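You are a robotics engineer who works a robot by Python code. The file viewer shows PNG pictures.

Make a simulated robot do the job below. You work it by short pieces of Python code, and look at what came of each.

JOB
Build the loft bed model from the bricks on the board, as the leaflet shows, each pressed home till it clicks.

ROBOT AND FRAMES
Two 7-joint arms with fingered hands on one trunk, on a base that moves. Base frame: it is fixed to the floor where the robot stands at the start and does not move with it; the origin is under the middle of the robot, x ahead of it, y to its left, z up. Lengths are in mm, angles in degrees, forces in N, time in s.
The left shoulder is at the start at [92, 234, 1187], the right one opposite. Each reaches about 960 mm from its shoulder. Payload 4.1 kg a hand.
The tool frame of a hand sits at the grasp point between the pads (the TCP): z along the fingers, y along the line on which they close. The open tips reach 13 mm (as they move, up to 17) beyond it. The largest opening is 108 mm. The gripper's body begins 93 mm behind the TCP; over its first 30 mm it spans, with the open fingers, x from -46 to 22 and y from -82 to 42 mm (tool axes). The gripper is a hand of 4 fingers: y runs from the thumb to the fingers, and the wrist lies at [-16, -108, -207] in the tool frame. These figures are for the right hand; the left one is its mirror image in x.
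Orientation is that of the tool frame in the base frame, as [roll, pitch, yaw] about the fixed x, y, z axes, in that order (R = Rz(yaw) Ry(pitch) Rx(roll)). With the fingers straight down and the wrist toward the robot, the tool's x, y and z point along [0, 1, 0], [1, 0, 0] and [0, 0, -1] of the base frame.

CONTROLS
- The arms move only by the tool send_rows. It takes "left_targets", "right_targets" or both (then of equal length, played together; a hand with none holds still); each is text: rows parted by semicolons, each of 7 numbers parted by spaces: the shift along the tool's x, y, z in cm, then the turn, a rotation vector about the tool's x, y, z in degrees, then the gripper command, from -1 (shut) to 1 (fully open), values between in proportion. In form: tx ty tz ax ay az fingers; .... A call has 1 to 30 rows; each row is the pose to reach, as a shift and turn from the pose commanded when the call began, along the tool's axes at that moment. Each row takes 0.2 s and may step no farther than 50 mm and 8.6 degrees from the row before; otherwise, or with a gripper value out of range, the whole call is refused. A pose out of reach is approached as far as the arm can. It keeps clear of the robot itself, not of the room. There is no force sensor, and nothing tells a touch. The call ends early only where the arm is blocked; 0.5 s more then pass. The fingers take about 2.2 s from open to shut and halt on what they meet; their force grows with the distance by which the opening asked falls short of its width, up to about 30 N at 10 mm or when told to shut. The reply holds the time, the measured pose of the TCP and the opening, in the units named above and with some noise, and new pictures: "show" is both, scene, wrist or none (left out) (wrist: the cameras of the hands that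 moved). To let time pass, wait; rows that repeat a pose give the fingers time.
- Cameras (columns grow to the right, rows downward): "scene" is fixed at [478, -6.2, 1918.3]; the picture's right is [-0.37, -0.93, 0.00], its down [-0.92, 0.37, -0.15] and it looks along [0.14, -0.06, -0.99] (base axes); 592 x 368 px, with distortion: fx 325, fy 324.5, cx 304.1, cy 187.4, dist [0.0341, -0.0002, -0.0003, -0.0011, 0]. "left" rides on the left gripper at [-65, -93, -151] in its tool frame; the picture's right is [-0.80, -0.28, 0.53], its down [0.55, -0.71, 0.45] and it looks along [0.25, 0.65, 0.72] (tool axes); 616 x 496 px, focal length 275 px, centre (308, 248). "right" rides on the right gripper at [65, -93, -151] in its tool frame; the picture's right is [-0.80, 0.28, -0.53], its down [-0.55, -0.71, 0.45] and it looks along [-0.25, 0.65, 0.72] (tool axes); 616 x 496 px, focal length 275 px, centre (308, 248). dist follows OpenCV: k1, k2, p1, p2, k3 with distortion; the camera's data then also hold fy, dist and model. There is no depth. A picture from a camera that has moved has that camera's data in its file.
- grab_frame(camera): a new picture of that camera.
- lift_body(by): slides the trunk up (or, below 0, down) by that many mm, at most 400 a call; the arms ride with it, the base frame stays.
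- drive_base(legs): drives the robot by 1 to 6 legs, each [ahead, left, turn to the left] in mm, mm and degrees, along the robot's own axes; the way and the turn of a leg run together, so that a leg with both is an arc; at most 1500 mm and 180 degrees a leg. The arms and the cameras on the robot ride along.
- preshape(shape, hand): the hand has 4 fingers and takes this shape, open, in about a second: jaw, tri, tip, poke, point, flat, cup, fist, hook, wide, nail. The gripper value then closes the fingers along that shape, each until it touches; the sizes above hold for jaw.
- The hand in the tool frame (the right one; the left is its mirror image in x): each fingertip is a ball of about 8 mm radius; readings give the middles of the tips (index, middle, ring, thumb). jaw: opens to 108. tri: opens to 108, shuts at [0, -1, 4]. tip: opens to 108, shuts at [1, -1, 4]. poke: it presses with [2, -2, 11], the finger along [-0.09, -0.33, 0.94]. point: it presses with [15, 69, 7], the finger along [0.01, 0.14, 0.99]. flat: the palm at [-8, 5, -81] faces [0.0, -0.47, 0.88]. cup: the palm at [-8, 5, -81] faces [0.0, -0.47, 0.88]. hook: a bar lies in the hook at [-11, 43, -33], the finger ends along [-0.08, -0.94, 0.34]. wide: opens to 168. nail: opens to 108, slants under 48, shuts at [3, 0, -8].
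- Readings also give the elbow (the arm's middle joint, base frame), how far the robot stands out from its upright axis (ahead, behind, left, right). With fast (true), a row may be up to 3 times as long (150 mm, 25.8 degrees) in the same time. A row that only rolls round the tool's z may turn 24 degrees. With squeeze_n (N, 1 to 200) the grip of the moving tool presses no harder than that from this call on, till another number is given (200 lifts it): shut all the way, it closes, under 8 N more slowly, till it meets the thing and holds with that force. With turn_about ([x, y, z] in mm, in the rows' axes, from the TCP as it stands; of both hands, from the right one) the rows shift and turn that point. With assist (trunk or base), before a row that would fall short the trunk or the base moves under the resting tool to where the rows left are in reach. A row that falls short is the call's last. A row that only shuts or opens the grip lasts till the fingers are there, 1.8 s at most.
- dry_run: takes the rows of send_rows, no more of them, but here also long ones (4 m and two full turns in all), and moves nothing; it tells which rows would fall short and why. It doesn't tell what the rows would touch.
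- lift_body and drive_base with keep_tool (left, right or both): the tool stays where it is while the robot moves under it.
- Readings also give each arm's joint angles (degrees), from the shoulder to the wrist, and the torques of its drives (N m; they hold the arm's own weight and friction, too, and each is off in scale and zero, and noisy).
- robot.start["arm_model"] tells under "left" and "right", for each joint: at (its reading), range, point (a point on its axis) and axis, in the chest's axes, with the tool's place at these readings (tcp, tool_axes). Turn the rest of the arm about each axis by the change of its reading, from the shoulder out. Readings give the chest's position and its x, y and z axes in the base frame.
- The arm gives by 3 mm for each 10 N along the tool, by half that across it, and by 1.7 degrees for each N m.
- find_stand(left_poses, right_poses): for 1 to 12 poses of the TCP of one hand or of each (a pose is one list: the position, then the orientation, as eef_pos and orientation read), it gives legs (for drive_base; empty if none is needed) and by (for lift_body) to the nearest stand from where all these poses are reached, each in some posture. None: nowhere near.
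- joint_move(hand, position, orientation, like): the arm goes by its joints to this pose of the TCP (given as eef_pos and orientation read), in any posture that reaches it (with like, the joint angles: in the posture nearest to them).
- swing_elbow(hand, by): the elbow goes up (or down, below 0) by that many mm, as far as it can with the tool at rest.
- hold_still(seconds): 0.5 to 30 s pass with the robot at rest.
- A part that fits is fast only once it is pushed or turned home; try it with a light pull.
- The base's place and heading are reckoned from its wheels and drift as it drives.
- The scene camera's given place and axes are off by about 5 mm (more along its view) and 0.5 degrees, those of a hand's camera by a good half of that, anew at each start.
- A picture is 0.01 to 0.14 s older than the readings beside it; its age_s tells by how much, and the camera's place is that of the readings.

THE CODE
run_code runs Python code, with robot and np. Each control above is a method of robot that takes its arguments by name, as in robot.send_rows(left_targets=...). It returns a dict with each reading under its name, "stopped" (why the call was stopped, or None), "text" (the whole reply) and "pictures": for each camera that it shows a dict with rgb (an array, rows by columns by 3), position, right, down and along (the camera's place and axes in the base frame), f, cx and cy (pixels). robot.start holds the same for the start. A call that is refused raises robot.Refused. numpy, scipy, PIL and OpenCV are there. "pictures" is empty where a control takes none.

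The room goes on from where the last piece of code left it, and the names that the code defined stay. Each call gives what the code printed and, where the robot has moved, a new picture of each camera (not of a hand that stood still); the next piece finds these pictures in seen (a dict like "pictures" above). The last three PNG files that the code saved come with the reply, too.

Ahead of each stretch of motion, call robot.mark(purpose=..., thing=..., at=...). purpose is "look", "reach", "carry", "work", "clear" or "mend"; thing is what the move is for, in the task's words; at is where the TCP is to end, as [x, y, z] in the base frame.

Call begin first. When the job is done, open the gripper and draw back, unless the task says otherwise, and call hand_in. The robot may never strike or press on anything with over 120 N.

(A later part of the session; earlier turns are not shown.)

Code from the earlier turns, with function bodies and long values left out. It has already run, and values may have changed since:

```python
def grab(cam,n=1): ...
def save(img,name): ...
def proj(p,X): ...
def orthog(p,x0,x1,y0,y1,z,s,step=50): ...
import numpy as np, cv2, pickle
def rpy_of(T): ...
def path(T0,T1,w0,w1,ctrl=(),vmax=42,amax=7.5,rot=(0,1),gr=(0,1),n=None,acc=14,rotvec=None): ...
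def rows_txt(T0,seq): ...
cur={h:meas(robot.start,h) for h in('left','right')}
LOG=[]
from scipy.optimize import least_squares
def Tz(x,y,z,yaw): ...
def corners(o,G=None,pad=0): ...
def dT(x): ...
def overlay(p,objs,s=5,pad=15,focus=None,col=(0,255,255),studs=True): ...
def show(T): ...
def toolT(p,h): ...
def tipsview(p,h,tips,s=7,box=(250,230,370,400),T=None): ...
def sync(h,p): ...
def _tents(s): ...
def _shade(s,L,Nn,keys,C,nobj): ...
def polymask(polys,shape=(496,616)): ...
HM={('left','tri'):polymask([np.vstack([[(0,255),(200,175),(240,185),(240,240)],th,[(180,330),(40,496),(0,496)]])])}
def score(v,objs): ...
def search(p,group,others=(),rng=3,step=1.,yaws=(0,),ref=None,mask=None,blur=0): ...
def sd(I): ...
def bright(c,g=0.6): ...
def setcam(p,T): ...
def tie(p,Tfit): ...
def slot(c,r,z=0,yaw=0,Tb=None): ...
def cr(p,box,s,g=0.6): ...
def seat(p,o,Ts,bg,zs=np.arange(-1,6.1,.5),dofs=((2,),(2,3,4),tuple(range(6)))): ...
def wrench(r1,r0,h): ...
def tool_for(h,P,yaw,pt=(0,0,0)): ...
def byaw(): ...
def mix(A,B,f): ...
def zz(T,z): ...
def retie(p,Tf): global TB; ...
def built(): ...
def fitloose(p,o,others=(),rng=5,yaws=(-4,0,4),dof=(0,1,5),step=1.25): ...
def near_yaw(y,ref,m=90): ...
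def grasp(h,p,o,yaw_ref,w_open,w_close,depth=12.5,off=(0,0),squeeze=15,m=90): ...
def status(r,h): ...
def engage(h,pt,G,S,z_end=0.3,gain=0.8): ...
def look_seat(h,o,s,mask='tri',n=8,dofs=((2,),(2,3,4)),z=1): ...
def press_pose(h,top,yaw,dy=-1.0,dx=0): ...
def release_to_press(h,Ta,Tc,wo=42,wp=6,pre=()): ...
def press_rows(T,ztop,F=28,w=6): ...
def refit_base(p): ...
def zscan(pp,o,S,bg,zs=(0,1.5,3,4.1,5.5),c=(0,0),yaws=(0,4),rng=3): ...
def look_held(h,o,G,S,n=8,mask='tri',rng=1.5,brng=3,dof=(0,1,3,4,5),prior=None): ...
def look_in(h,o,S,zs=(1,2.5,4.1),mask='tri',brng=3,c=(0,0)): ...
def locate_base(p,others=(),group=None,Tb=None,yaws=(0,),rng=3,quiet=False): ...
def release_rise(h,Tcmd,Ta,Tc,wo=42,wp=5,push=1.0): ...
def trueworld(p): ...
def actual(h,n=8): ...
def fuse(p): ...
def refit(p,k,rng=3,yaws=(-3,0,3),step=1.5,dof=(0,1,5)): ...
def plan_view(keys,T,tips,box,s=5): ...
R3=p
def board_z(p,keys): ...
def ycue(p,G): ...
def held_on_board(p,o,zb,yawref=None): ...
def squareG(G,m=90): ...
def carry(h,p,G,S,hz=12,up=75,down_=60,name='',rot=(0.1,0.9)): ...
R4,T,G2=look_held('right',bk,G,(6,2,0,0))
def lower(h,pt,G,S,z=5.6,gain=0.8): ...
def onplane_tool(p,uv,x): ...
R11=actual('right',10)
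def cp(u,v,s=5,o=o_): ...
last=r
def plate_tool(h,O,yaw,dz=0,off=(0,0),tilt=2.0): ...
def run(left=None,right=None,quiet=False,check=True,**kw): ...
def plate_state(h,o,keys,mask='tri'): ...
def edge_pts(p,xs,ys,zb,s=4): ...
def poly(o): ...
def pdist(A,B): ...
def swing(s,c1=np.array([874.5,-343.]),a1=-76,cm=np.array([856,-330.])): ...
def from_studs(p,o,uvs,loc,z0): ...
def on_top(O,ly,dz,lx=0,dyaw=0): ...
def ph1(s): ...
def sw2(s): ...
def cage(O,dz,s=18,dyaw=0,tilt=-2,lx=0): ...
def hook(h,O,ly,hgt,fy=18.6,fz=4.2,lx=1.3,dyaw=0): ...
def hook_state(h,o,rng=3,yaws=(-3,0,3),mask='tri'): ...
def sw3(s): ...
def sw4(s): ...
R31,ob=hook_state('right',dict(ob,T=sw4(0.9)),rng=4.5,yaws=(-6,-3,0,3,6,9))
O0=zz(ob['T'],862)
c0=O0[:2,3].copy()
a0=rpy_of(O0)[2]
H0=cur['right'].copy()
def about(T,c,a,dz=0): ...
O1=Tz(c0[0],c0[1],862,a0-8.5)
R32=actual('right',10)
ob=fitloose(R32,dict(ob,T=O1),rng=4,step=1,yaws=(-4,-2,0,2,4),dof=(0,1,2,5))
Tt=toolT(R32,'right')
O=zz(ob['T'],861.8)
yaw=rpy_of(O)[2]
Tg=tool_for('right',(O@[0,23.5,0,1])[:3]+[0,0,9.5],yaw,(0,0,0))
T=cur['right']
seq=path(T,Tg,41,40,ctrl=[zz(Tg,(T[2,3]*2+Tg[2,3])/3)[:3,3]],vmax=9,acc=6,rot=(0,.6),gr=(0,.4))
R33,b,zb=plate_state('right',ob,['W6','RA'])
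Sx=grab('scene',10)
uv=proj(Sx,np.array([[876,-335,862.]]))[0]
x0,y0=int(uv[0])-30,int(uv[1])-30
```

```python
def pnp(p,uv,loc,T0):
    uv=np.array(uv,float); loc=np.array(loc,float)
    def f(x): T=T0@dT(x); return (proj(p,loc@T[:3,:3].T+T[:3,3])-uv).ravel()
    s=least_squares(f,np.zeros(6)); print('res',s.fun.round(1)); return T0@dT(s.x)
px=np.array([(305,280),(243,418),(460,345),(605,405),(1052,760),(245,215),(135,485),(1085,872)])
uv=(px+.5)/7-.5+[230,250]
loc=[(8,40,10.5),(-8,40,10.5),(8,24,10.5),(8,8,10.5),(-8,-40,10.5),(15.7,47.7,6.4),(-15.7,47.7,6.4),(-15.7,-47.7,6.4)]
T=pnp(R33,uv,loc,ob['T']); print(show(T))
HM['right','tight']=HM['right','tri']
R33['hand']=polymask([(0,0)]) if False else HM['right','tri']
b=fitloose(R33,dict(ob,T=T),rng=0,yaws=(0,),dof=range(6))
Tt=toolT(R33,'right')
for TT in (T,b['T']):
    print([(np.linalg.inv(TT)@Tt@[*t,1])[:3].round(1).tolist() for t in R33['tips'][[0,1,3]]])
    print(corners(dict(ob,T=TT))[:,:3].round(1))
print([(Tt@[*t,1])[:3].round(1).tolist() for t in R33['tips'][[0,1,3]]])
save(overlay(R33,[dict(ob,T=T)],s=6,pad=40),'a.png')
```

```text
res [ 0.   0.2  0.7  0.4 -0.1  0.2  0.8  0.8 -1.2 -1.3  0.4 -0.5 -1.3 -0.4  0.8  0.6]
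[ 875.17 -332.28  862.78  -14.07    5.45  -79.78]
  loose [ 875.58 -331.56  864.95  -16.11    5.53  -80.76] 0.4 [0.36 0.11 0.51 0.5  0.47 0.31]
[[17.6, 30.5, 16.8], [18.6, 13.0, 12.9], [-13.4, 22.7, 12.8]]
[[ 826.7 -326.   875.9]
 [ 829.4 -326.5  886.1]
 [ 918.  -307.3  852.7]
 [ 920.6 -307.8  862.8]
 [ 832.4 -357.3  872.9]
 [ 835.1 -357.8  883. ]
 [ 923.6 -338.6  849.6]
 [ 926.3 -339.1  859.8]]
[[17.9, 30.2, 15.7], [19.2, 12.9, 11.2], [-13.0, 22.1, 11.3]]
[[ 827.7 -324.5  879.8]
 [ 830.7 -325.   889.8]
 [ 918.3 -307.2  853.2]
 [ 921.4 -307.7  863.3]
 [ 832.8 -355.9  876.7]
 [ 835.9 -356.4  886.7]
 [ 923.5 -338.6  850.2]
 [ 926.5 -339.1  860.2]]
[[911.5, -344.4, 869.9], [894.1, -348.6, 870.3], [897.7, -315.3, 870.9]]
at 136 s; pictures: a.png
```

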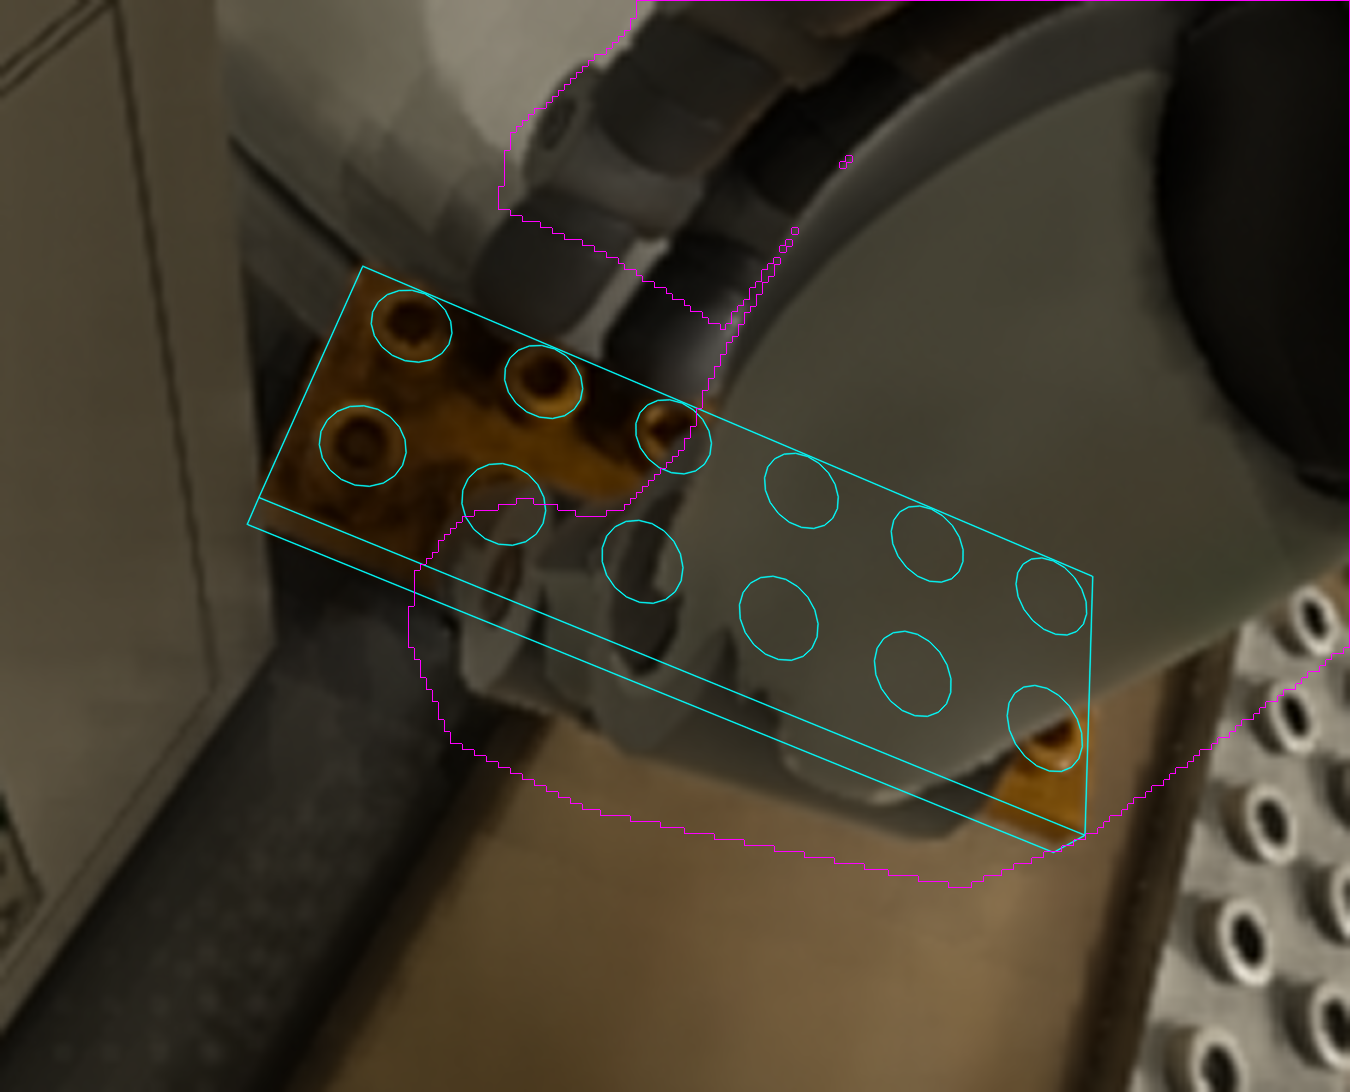

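```python
save(bright(tipsview(R33,'right',R33['tips'][[0,1,3]],s=10,box=(240,260,350,370))),'a.png')
save(bright(tipsview(R32,'right',R32['tips'][[0,1,3]],s=9,box=(240,230,360,380))),'b.png')
for nm in ['R2','R3','R4','R5','R6','R7','R8','R9','R10','R11','R12','R13','R14','R15','R16','R17','R18','R19','R20','R21','R22','R23','R24','R25','R26','R27','R28','R29','R30','R31','R32','R33']:
    p=globals()[nm]
    try: print(nm,p['w'],p['tips'][[0,1,3]].round(1).tolist(),'z act',toolT(p,'right')[2,3].round(1),'cmd',p['cmd'][2,3].round(1),toolT(p,'right')[:2,3].round(0))
    except Exception as e: print(nm,'?',e)
print(len(LOG),type(LOG[-1]), LOG[-1].keys() if isinstance(LOG[-1],dict) else len(LOG[-1]))
```

```text
R2 37.5 [[8.6, 27.3, 5.7], [-9.4, 26.6, 5.6], [-3.1, -27.7, 3.0]] z act 918.6 cmd 917.1 [ 666. -409.]
R3 22.8 [[8.3, 16.9, 4.1], [-9.0, 18.1, 4.2], [-0.9, -21.5, 3.4]] z act 878.1 cmd 878.0 [ 666. -410.]
R4 18.6 [[9.5, 15.9, 4.5], [-10.4, 17.2, 5.2], [-0.7, -19.8, 2.6]] z act 896.4 cmd 896.0 [ 629. -191.]
R5 18.6 [[9.5, 15.9, 4.5], [-10.4, 17.2, 5.2], [-0.7, -19.8, 2.6]] z act 889.0 cmd 889.7 [ 630. -193.]
R6 17.6 [[9.9, 16.4, 5.4], [-10.0, 17.6, 5.1], [-1.6, -18.3, 2.7]] z act 886.5 cmd 884.1 [ 631. -194.]
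R7 5.4 [[8.8, 10.4, 4.8], [-8.2, 10.0, 3.6], [1.1, -10.7, 3.2]] z act 909.5 cmd 909.8 [ 630. -193.]
R8 5.2 [[10.9, 9.3, 3.9], [-10.1, 9.4, 2.9], [0.5, -12.2, 3.5]] z act 901.1 cmd 890.9 [ 631. -192.]
R9 102.3 [[1.1, 58.9, 4.2], [-10.8, -4.5, -49.6], [-7.4, -59.1, 2.1]] z act 936.6 cmd 936.0 [ 641. -201.]
R10 43.5 [[0.6, 27.0, -7.8], [-10.3, -3.7, -50.8], [-1.6, -30.3, -9.0]] z act 903.4 cmd 902.0 [ 847. -316.]
R11 33.2 [[1.0, 23.7, -7.7], [-10.3, -3.7, -50.8], [0.0, -24.0, -8.3]] z act 862.8 cmd 860.1 [ 850. -318.]
R12 4.0 [[2.8, 9.7, -7.1], [-9.2, -3.6, -50.4], [1.7, -11.6, -7.4]] z act 889.9 cmd 890.1 [ 850. -317.]
R13 42.6 [[0.9, 28.9, -7.5], [-9.2, -3.6, -50.4], [-0.8, -28.9, -8.9]] z act 862.3 cmd 857.0 [ 856. -320.]
R14 11.5 [[7.0, 2.7, -14.8], [-8.3, -3.7, -56.3], [2.8, -3.9, -14.5]] z act 861.6 cmd 857.0 [ 853. -323.]
R15 11.5 [[7.0, 2.7, -14.8], [-8.3, -3.7, -56.3], [2.8, -3.9, -14.5]] z act 862.3 cmd 857.0 [ 853. -324.]
R16 103.8 [[7.8, 59.9, 4.0], [-10.2, 57.9, 3.0], [-7.1, -59.3, 3.3]] z act 914.5 cmd 913.0 [ 841. -322.]
R17 9.0 [[9.0, 10.9, 3.4], [-9.8, 10.3, 3.8], [1.2, -10.9, 2.0]] z act 893.4 cmd 894.0 [ 867. -269.]
R18 7.3 [[8.6, 12.5, 4.3], [-10.5, 11.2, 3.5], [-1.2, -12.9, 3.4]] z act 883.3 cmd 882.0 [ 831. -283.]
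R19 38.5 [[9.2, 28.1, 4.2], [-9.9, 29.5, 4.9], [-2.1, -29.2, 2.5]] z act 899.5 cmd 899.7 [ 857. -306.]
R20 39.5 [[9.2, 28.1, 4.2], [-9.9, 29.5, 4.9], [-2.1, -29.2, 2.5]] z act 875.4 cmd 871.6 [ 854. -305.]
R21 19.6 [[8.7, 14.8, 2.7], [-10.7, 16.4, 2.6], [0.0, -13.7, 2.0]] z act 877.6 cmd 873.6 [ 856. -304.]
R22 26.0 [[9.9, 19.6, 3.8], [-9.9, 20.5, 4.0], [-1.5, -21.9, 3.2]] z act 876.1 cmd 876.8 [ 848. -291.]
R23 25.2 [[9.9, 19.6, 3.8], [-9.0, 19.2, 4.6], [-0.7, -21.1, 3.1]] z act 877.4 cmd 876.7 [ 881. -329.]
R24 7.1 [[9.0, 9.7, 3.9], [-9.5, 9.5, 3.4], [1.0, -7.9, 2.1]] z act 886.7 cmd 888.1 [ 854. -359.]
R25 7.1 [[9.0, 12.0, 4.1], [-8.2, 11.1, 4.2], [0.7, -12.2, 2.6]] z act 880.7 cmd 879.9 [ 834. -338.]
R26 25.1 [[9.0, 19.4, 4.8], [-8.5, 19.9, 4.2], [-1.1, -21.3, 2.9]] z act 877.8 cmd 875.8 [ 882. -320.]
R27 26.9 [[9.5, 20.1, 3.8], [-9.7, 19.9, 4.1], [-0.7, -22.2, 2.4]] z act 877.6 cmd 877.0 [ 880. -341.]
R28 22.3 [[8.7, 18.9, 3.9], [-9.2, 18.8, 4.2], [-1.6, -19.0, 3.2]] z act 889.0 cmd 889.1 [ 851. -340.]
R29 22.3 [[8.7, 18.9, 3.9], [-9.2, 18.8, 4.2], [-1.6, -19.0, 3.2]] z act 889.0 cmd 889.1 [ 851. -340.]
R30 22.6 [[8.7, 18.9, 3.9], [-9.2, 18.8, 4.2], [-1.6, -19.0, 3.2]] z act 884.2 cmd 884.6 [ 839. -339.]
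R31 22.3 [[8.7, 18.9, 3.9], [-9.2, 18.8, 4.2], [-1.6, -19.0, 3.2]] z act 884.3 cmd 884.2 [ 846. -327.]
R32 39.6 [[9.1, 27.5, 3.5], [-9.2, 28.1, 3.8], [-1.8, -29.1, 3.5]] z act 892.9 cmd 893.0 [ 897. -332.]
R33 17.7 [[9.1, 15.1, 4.4], [-8.8, 16.3, 4.1], [0.3, -15.9, 3.5]] z act 874.4 cmd 871.3 [ 900. -331.]
61 <class 'tuple'> 2
at 136 s; pictures: a.png, b.png
```

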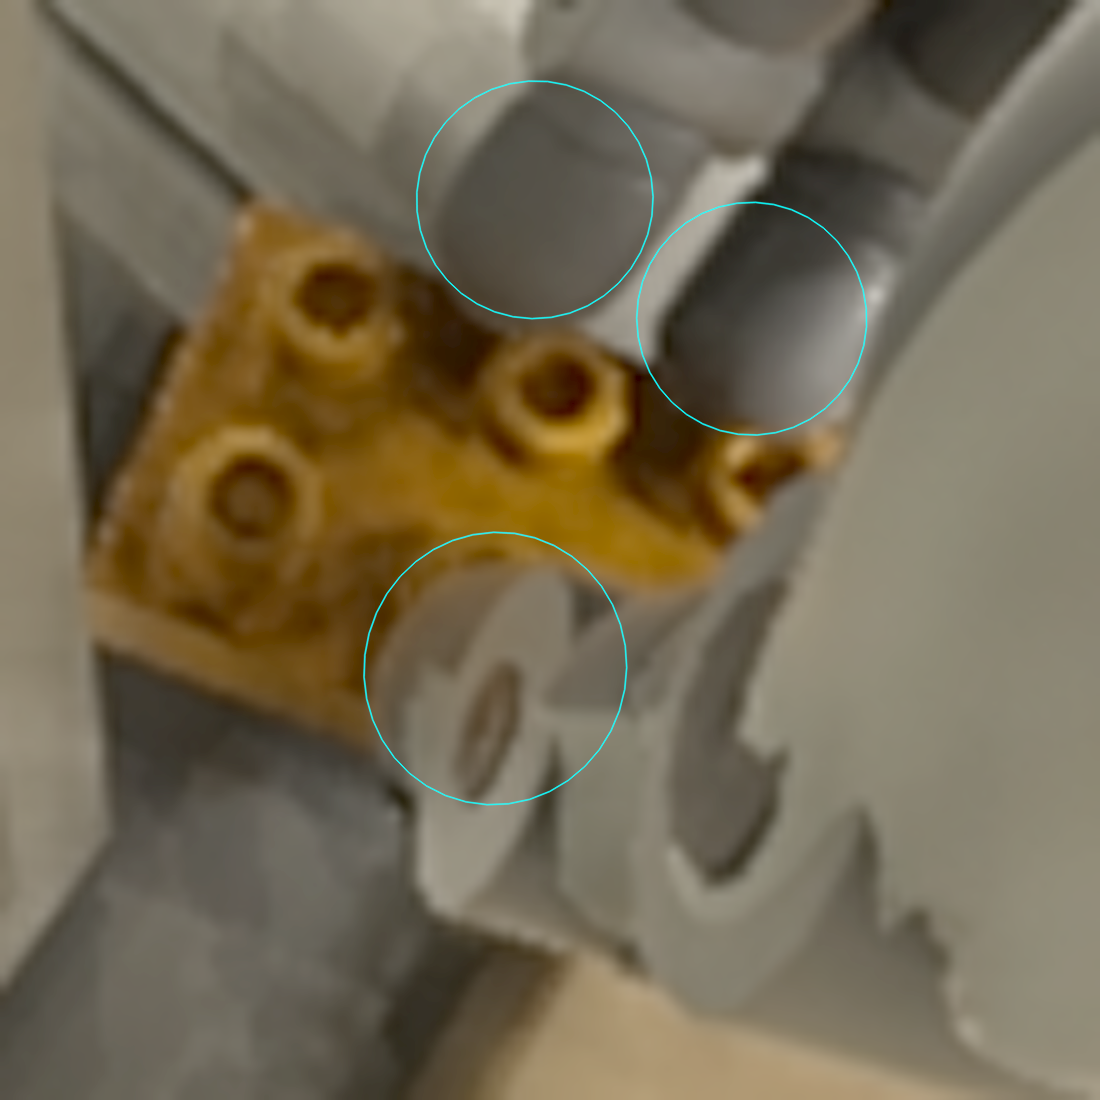

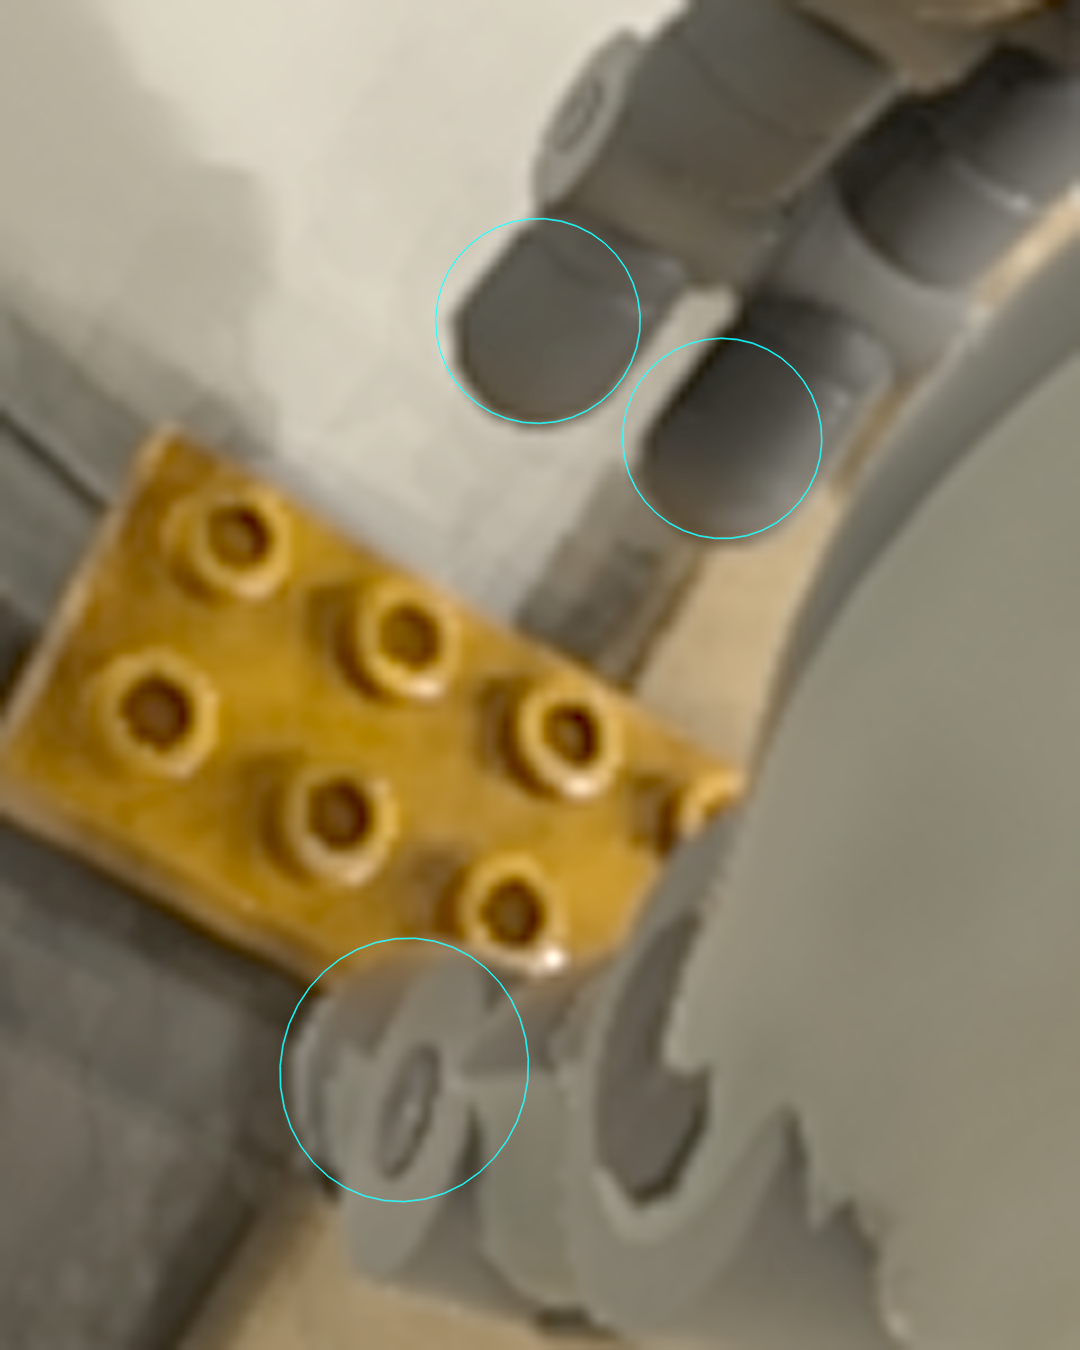

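```python
T=cur['right']
robot.mark(purpose='mend',thing='orange plate',at=list(zz(T,875.5)[:3,3]))
r=run(right=[(zz(T,874),18),(zz(T,876),27),(zz(T,876),41)])
R34=actual('right',10); R34['hand']=HM['right','open']
ob=fitloose(R34,dict(ob,T=Tz(875.5,-333,861.8,-80)),rng=4,step=1,yaws=(-4,-2,0,2,4),dof=(0,1,2,5))
b6=fitloose(R34,ob,rng=0,yaws=(0,),dof=range(6))
zb=board_z(R34,['W6','RA']); Tt=toolT(R34,'right')
print(show(Tt),[(np.linalg.inv(ob['T'])@Tt@[*t,1])[:3].round(1).tolist() for t in R34['tips'][[0,1,3]]])
save(overlay(R34,[ob],s=6,pad=40),'a.png')
save(bright(orthog(R34,820,950,-400,-260,861.5,7,step=10)),'b.png')
```

```text
right t 137.6 [898.6, -332.2, 874.8] [-179.8, 0.3, 9.6] m-cmd [-0.5 -0.7 -1.2] [0.1 0.3 0.1] m-raw [-2.3  0.6  0.6] chest z 1170.6 w 39.5 tips [[8.6, 26.8, 5.6], [-8.1, 28.4, 4.0], [-1.7, -29.0, 2.7]] 
  loose [ 875.85 -328.11  860.93    0.      0.    -89.38] 0.73 [0.12 0.06 0.18 0.12]
  loose [ 875.87 -328.09  860.86    0.02    0.04  -89.45] 0.72 [0.12 0.07 0.2  0.2  0.21 0.11]
board z 861.32 0.82
[ 898.37 -331.51  875.08 -179.82    0.28    9.56] [[28.8, 35.1, 8.4], [32.9, 18.9, 10.1], [-24.8, 16.3, 11.5]]
at 138 s; pictures: scene, right, a.png, b.png
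```

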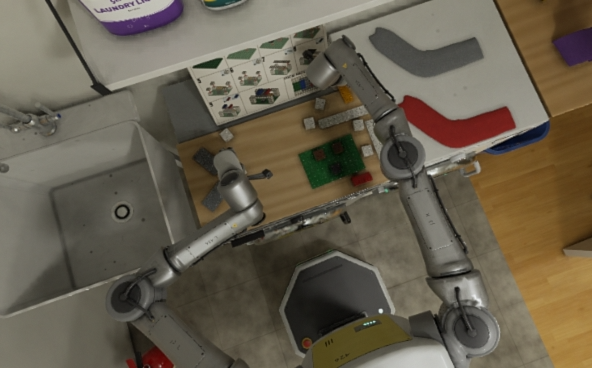

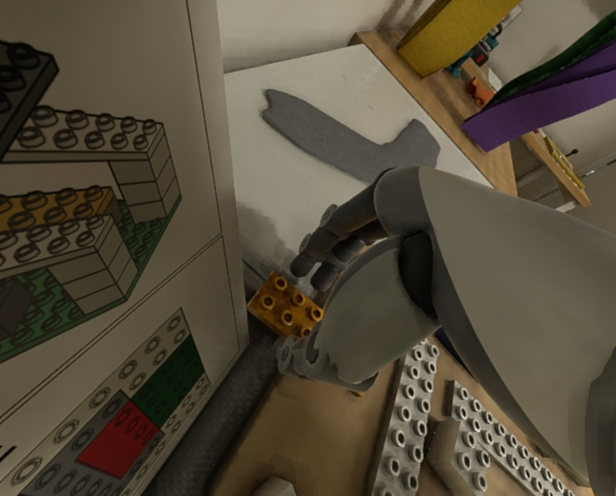

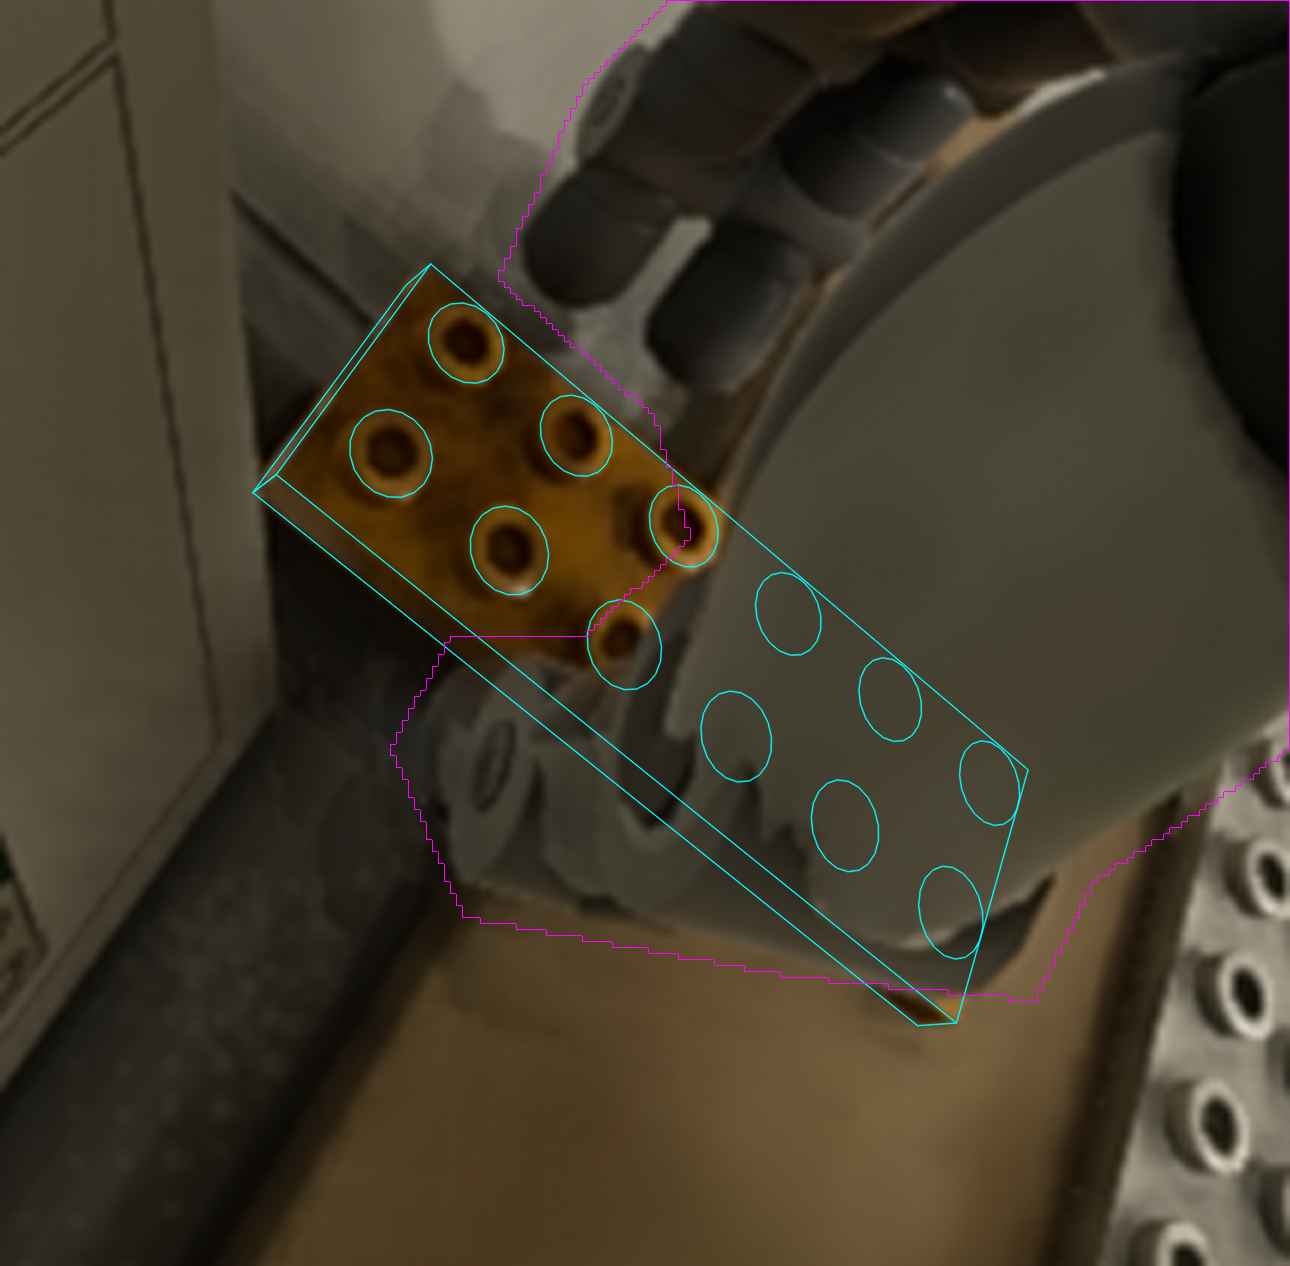

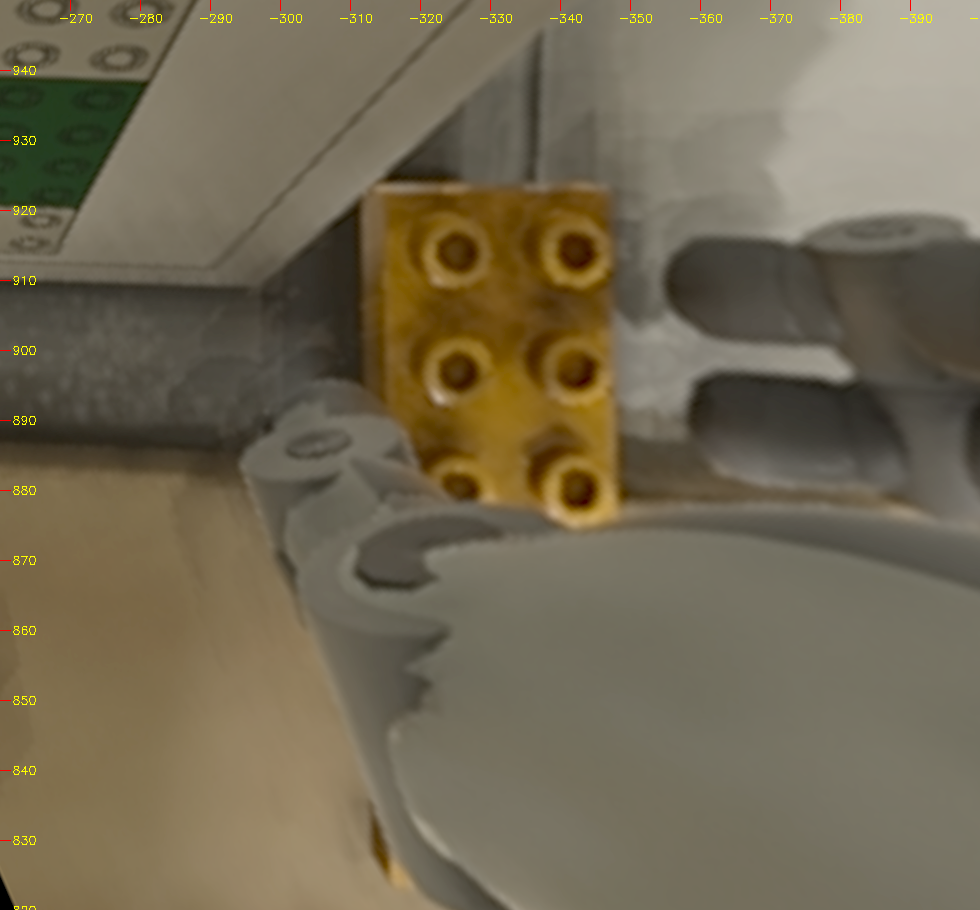

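```python
sync('right',R34); O=zz(ob['T'],861.0); yaw=rpy_of(O)[2]
Tg=tool_for('right',(O@[0,23,0,1])[:3]+[0,0,6.7],yaw,(0,-0.3,0))
robot.mark(purpose='mend',thing='orange plate',at=list(Tg[:3,3]))
T=cur['right']
seq=[(zz(mix(T,Tg,.55),T[2,3]-0.5),41),(zz(Tg,T[2,3]-3),41),(zz(Tg,Tg[2,3]+1.2),41),(Tg,41)]
r=run(right=seq)
p=actual('right',10); p['hand']=HM['right','open']
b=fitloose(p,ob,rng=1,step=1,yaws=(0,),dof=(0,1,2,5)); zb=board_z(p,['W6','RA']); Tt=toolT(p,'right')
print(show(Tt),[(np.linalg.inv(b['T'])@Tt@[*t,1])[:3].round(1).tolist() for t in p['tips'][[0,1,3]]])
R35=p
```

```text
Traceback (most recent call last):
  File "code113", line 6, in <module>
    r=run(right=seq)
  File "code84", line 8, in run
    if 'every row' not in t: raise RuntimeError('not in reach: '+t[:500])
                             ^^^^^^^^^^^^^^^^^^^^^^^^^^^^^^^^^^^^^^^^^^^^
RuntimeError: not in reach: right hand would fall short: row 2, 3, 4 (row 2: joint 4 at its end (1 is at the shoulder); short by 3.0 mm and 4.0 degrees; another posture of the arm reaches the last pose; with assist the robot looks for a place from which the rows are in reach)
right fingertips at the last pose, as now bent (base frame): [[909.0, -357.0, 863.0], [891.0, -357.0, 864.0], [872.0, -321.0, 928.0], [897.0, -300.0, 865.0]]
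at 138 s; pictures: scene
```

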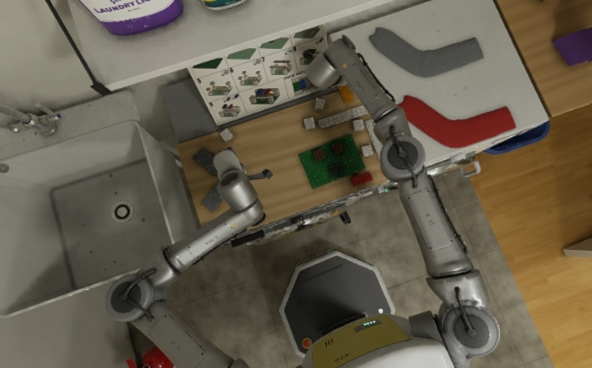

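```python
print(last['right_joint angles'], last['chest position'], last['trunk travel left (down, up)'], last['stands out'], last['robot x, y, heading'])
print([ (j['at'],j['range']) for j in robot.start['arm_model']['right']['joints']] if 'joints' in robot.start['arm_model']['right'] else robot.start['arm_model']['right'].keys())
for yw in (-87,-85,-83,-81):
  for s in (23,21):
    Tg=tool_for('right',(O@[0,s,0,1])[:3]+[0,0,6.7],yw,(0,-0.3,0))
    T=cur['right']; seq=[(zz(mix(T,Tg,.55),T[2,3]-0.5),41),(zz(Tg,T[2,3]-3),41),(zz(Tg,Tg[2,3]+1.2),41),(Tg,41)]
    print(yw,s,robot.dry_run(right_targets=rows_txt(cur['right'],seq))['text'][:160].replace('\n',' | '))
```

```text
[84.0, 25.5, -84.9, 18.6, -116.0, 83.6, -86.5] [75.1, -29.5, 1170.6] [-675.0, 265.0] [893.0, 289.0, 500.0, 372.0] [69.2, -30.4, 0.1]
dict_keys(['at', 'range', 'point', 'axis', 'slides', 'tcp', 'tool_axes'])
-87 23 right hand would fall short: row 3, 4 (row 3: joint 4 at its end (1 is at the shoulder); short by 5.0 mm and 2.0 degrees; another posture of the arm reaches the
-87 21 every row is in reach | right fingertips at the last pose, as now bent (base frame): [[908.0, -356.0, 863.0], [890.0, -357.0, 864.0], [870.0, -323.0, 928.0], [894
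-85 23 every row is in reach | right fingertips at the last pose, as now bent (base frame): [[911.0, -356.0, 863.0], [893.0, -358.0, 864.0], [871.0, -324.0, 928.0], [895
-85 21 every row is in reach | right fingertips at the last pose, as now bent (base frame): [[909.0, -356.0, 863.0], [891.0, -358.0, 864.0], [869.0, -324.0, 928.0], [893
-83 23 every row is in reach | right fingertips at the last pose, as now bent (base frame): [[912.0, -356.0, 863.0], [894.0, -358.0, 864.0], [871.0, -324.0, 928.0], [894
-83 21 every row is in reach | right fingertips at the last pose, as now bent (base frame): [[910.0, -356.0, 863.0], [892.0, -358.0, 864.0], [869.0, -325.0, 928.0], [892
-81 23 every row is in reach | right fingertips at the last pose, as now bent (base frame): [[913.0, -355.0, 863.0], [895.0, -358.0, 864.0], [871.0, -325.0, 928.0], [893
-81 21 every row is in reach | right fingertips at the last pose, as now bent (base frame): [[911.0, -355.0, 863.0], [893.0, -358.0, 864.0], [869.0, -325.0, 928.0], [891
at 138 s; pictures: scene
```

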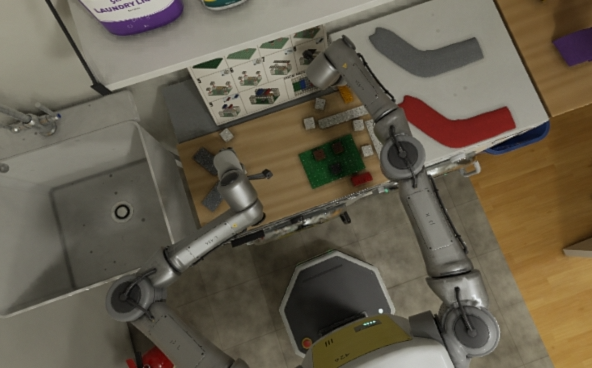

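```python
Tg=tool_for('right',(O@[0,22.5,0,1])[:3]+[0,0,6.7],-83,(0,-0.3,0))
robot.mark(purpose='mend',thing='orange plate',at=list(Tg[:3,3]))
T=cur['right']
seq=[(zz(mix(T,Tg,.7),T[2,3]-1.5),41),(zz(Tg,Tg[2,3]+2),41),(Tg,41)]
r=run(right=seq)
p=actual('right',10); p['hand']=HM['right','open']
b=fitloose(p,ob,rng=1,step=1,yaws=(0,),dof=(0,1,2,5)); zb=board_z(p,['W6','RA']); Tt=toolT(p,'right')
print(show(Tt),[(np.linalg.inv(b['T'])@Tt@[*t,1])[:3].round(1).tolist() for t in p['tips'][[0,1,3]]])
R35=p
```

```text
right t 139.3 [896.8, -329.6, 868.3] [179.8, -0.1, 7.4] m-cmd [-1.6 -1.4  0.6] [-0.2 -0.1  0.4] m-raw [-4.1 -0.1  1.5] chest z 1170.6 w 39.5 tips [[8.6, 26.8, 5.6], [-8.1, 28.4, 4.0], [-1.7, -29.0, 2.7]] 
  loose [ 876.22 -327.06  861.94    0.      0.    -89.27] 0.66 [0.17 0.08 0.25 0.16]
board z 861.44 0.85
[ 897.23 -328.98  868.42  179.88   -0.11    7.42] [[27.8, 32.7, 1.0], [31.3, 16.3, 2.5], [-26.4, 15.9, 3.7]]
at 139 s; pictures: scene, right
```

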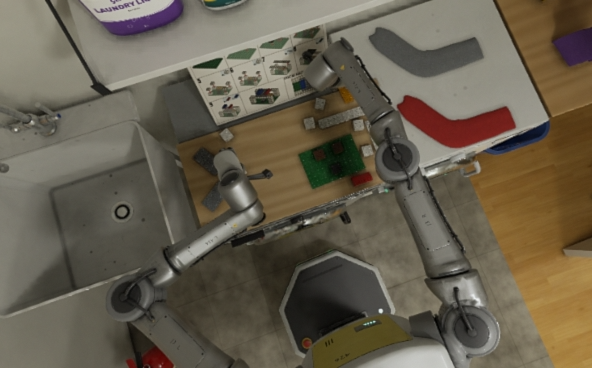

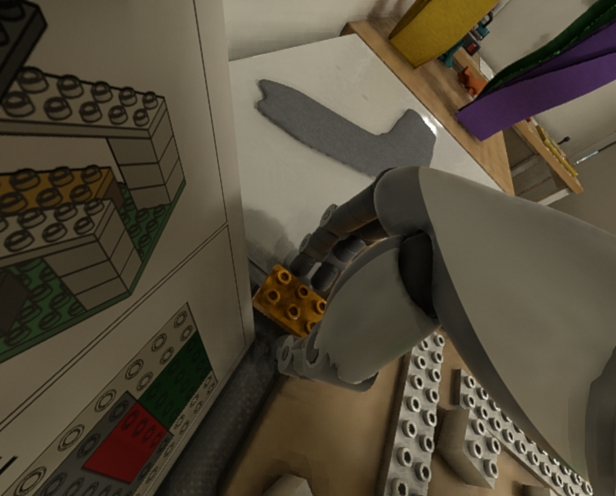

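```python
T=cur['right']
r=run(right=[(T,16)],squeeze_n=6)
R36,b,zb=plate_state('right',dict(ob,T=Tz(876,-329,861.3,-85)),['W6','RA'])
save(overlay(R36,[b],s=6,pad=40),'a.png')
Tt=toolT(R36,'right');print([(np.linalg.inv(b['T'])@Tt@[*t,1])[:3].round(1).tolist() for t in R36['tips'][[0,1,3]]])
```

```text
right t 140.4 [898.0, -330.4, 874.1] [179.9, -0.3, 7.3] m-cmd [-0.4 -2.2  6.4] [-0.1 -0.3  0.3] m-raw [-2.9 -0.9  7.3] chest z 1169.7 w 19.4 tips [[8.8, 15.2, 3.8], [-8.9, 17.7, 3.5], [-1.4, -18.8, 2.8]] 
board z 861.62 0.86
TCP above board 12.65 tips above board [np.float64(8.9), np.float64(9.1), np.float64(9.8)]
  loose [ 877.22 -327.86  864.36   -4.84    3.35  -81.89] 0.19 [0.39 0.19 0.64 0.71 0.85 0.4 ]
part z above board 2.74 in tool [-20.27  -4.32   9.81 174.89  -3.44  89.24]
[[19.5, 28.1, 9.7], [21.8, 10.4, 8.6], [-14.6, 18.4, 7.8]]
at 140 s; pictures: scene, right, a.png
```

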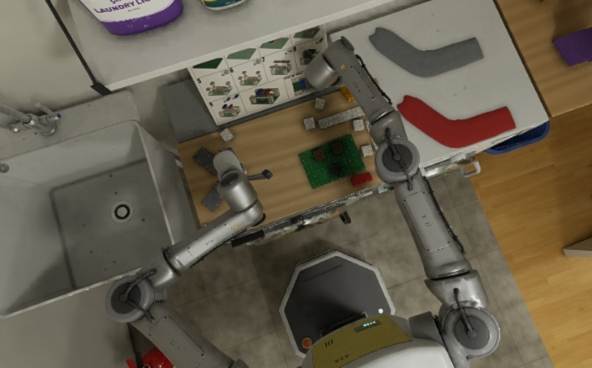

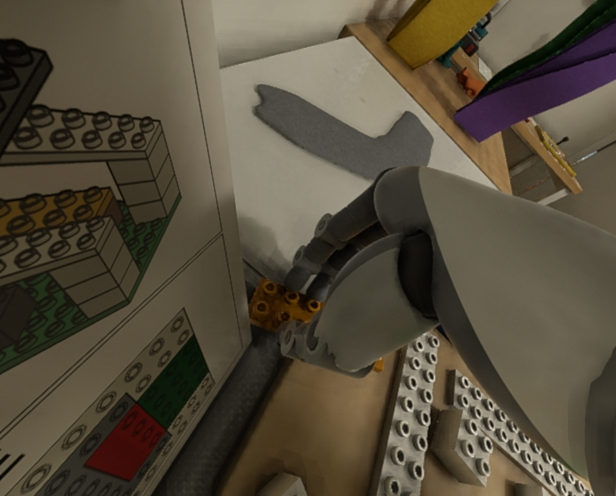

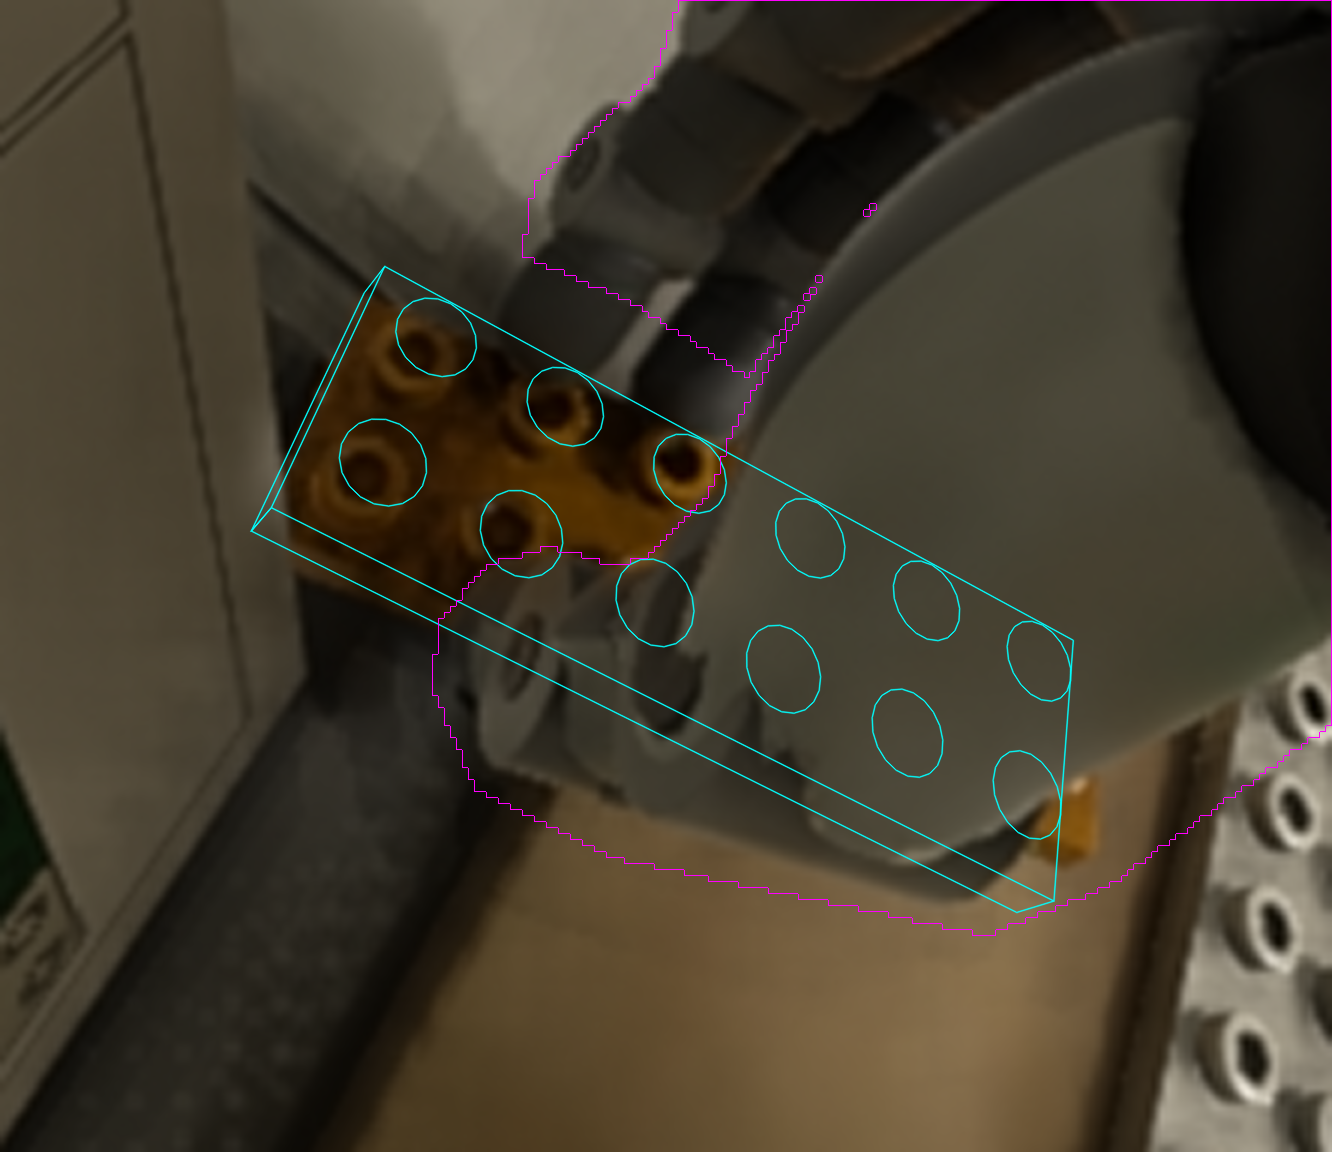

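```python
for nm in ['L%d'%i for i in range(3,27)]:
    p=globals()[nm]
    try: print(nm,p['w'],p['tips'][[0,1,3]].round(1).tolist(),'z act',toolT(p,'left')[2,3].round(1),'cmd',p['cmd'][2,3].round(1),toolT(p,'left')[:2,3].round(0))
    except Exception as e: print(nm,'?',e)
ims=[bright(tipsview(p,'right',p['tips'][[0,1,3]],s=7,box=(250,250,350,380)),0.5) for p in (R3,R4)]
save(np.hstack(ims),'a.png')
ims=[bright(tipsview(p,'right',p['tips'][[0,1,3]],s=7,box=(250,250,350,380)),0.5) for p in (R11,R36)]
save(np.hstack(ims),'b.png')
print(r['text'])
```

```text
L3 22.9 [[-9.9, 19.5, 3.8], [9.3, 18.9, 3.8], [0.9, -21.7, 3.2]] z act 883.8 cmd 882.0 [611.  78.]
L4 19.0 [[-9.3, 16.0, 4.5], [9.2, 17.3, 4.7], [1.3, -21.6, 3.2]] z act 903.0 cmd 901.8 [ 700. -222.]
L5 20.8 [[-9.3, 16.0, 4.5], [10.4, 16.7, 3.9], [1.3, -21.6, 3.2]] z act 893.9 cmd 893.8 [ 697. -222.]
L6 20.5 [[-9.2, 18.0, 4.3], [10.5, 18.0, 4.6], [1.0, -19.1, 3.1]] z act 885.5 cmd 884.7 [ 696. -222.]
L7 20.6 [[-9.0, 16.8, 3.9], [10.5, 18.0, 4.6], [1.0, -19.1, 3.1]] z act 883.7 cmd 880.7 [ 697. -220.]
L8 0.0 [[-10.9, 1.9, 5.0], [11.4, -9.2, -3.1], [-4.0, 9.4, -3.3]] z act 906.6 cmd 905.7 [ 696. -218.]
L9 1.7 [[-9.8, 3.2, 1.8], [9.0, 8.8, 4.2], [-4.4, 8.4, -3.6]] z act 909.1 cmd 910.7 [ 694. -219.]
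L10 5.9 [[-9.0, 9.7, 3.0], [8.8, 9.0, 3.0], [0.3, -12.1, 4.3]] z act 901.8 cmd 892.0 [ 697. -218.]
L11 41.0 [[-9.9, 29.1, 3.8], [8.2, 30.0, 4.1], [1.4, -29.4, 3.1]] z act 885.4 cmd 885.0 [ 694. -220.]
L12 25.3 [[-9.0, 20.4, 4.6], [9.0, 22.0, 3.2], [0.5, -16.0, 1.6]] z act 890.7 cmd 890.0 [ 693. -221.]
L13 49.1 [[-11.0, 32.3, 4.4], [10.2, 32.1, 3.9], [2.7, -32.0, 3.8]] z act 911.4 cmd 914.7 [820. 114.]
L14 22.2 [[-10.4, 16.5, 3.9], [8.7, 17.7, 3.7], [0.4, -18.9, 2.9]] z act 881.6 cmd 877.5 [822. 111.]
L15 19.4 [[-10.4, 16.5, 3.9], [8.7, 17.7, 3.7], [0.9, -18.4, 3.2]] z act 900.9 cmd 900.5 [ 695. -159.]
L16 19.4 [[-10.4, 16.5, 3.9], [8.7, 17.7, 3.7], [0.9, -18.4, 3.2]] z act 893.9 cmd 894.0 [ 697. -156.]
L17 18.7 [[-10.4, 16.5, 3.9], [9.5, 17.0, 3.9], [1.2, -18.8, 2.3]] z act 890.2 cmd 888.2 [ 695. -157.]
L18 9.1 [[-8.6, 10.1, 4.0], [9.2, 11.6, 4.5], [0.4, -11.6, 2.2]] z act 908.2 cmd 907.3 [ 698. -157.]
L19 8.3 [[-9.6, 8.1, 3.1], [9.1, 8.0, 3.7], [-2.0, -5.5, 1.6]] z act 900.4 cmd 890.9 [ 697. -156.]
L20 39.5 [[-9.1, 27.5, 3.7], [8.5, 29.2, 3.7], [2.0, -28.6, 2.6]] z act 908.4 cmd 908.0 [ 688. -157.]
L21 22.2 [[-10.4, 18.3, 4.5], [10.0, 17.1, 3.1], [0.4, -17.6, 2.7]] z act 888.1 cmd 887.1 [ 688. -154.]
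L22 19.4 [[-9.3, 17.4, 4.3], [10.0, 17.1, 3.1], [1.6, -19.1, 2.9]] z act 889.0 cmd 889.3 [ 689. -154.]
L23 19.9 [[-10.2, 17.0, 3.2], [8.5, 16.6, 3.6], [1.2, -19.8, 2.9]] z act 889.4 cmd 888.5 [ 691. -151.]
L24 19.6 [[-10.2, 17.0, 3.2], [9.0, 17.9, 5.2], [0.9, -20.0, 1.9]] z act 886.3 cmd 883.4 [ 694. -152.]
L25 4.9 [[-9.3, 9.5, 5.0], [8.9, 10.2, 4.3], [-1.4, -10.7, 2.8]] z act 909.1 cmd 909.3 [ 694. -156.]
L26 6.0 [[-9.3, 9.5, 5.0], [9.8, 9.1, 2.5], [-1.4, -10.7, 2.8]] z act 900.9 cmd 890.9 [ 694. -157.]
clock: 140.4
left_eef_pos: [743.0, 101.1, 924.1]
left_orientation: [180.0, 0.2, 99.7]
left_grip_width: 42.0
left_shape: tri
left_fingertips: [[-9.7, 30.9, 3.9], [9.2, 29.9, 4.0], [27.0, -7.2, -59.6], [3.2, -29.8, 2.6]]
left_joint angles: [67.4, 48.0, -70.7, 113.8, 41.1, -86.2, 90.0]
left_joint torques: [25.49, 6.58, 10.81, 0.95, -1.08, -0.06, 0.13]
left_elbow: [480.6, 402.9, 1115.0]
right_eef_pos: [898.0, -330.4, 874.1]
right_orientation: [179.9, -0.3, 7.3]
right_grip_width: 19.4
right_shape: tri
right_fingertips: [[8.8, 15.2, 3.8], [-8.9, 17.7, 3.5], [-27.6, -8.1, -60.2], [-1.4, -18.8, 2.8]]
right_joint angles: [84.0, 23.6, -84.8, 15.0, -116.2, 83.8, -85.8]
right_joint torques: [21.09, 5.82, 4.41, 0.41, 1.17, 0.55, -0.01]
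right_elbow: [544.6, -282.7, 1156.9]
right joints allow a turn about the tool's z of: [0.0, -90.0]
trunk travel left (down, up): [-675.0, 265.0]
robot x, y, heading: [69.3, -30.4, 0.1]
stands out: [895.0, 289.0, 500.0, 362.0]
chest position: [74.2, -29.6, 1169.7]
chest axes: [[1.0, 0.0017, -0.0041], [-0.0017, 1.0, -0.0006], [0.0041, 0.0006, 1.0]]
at 140 s; pictures: a.png, b.png
```

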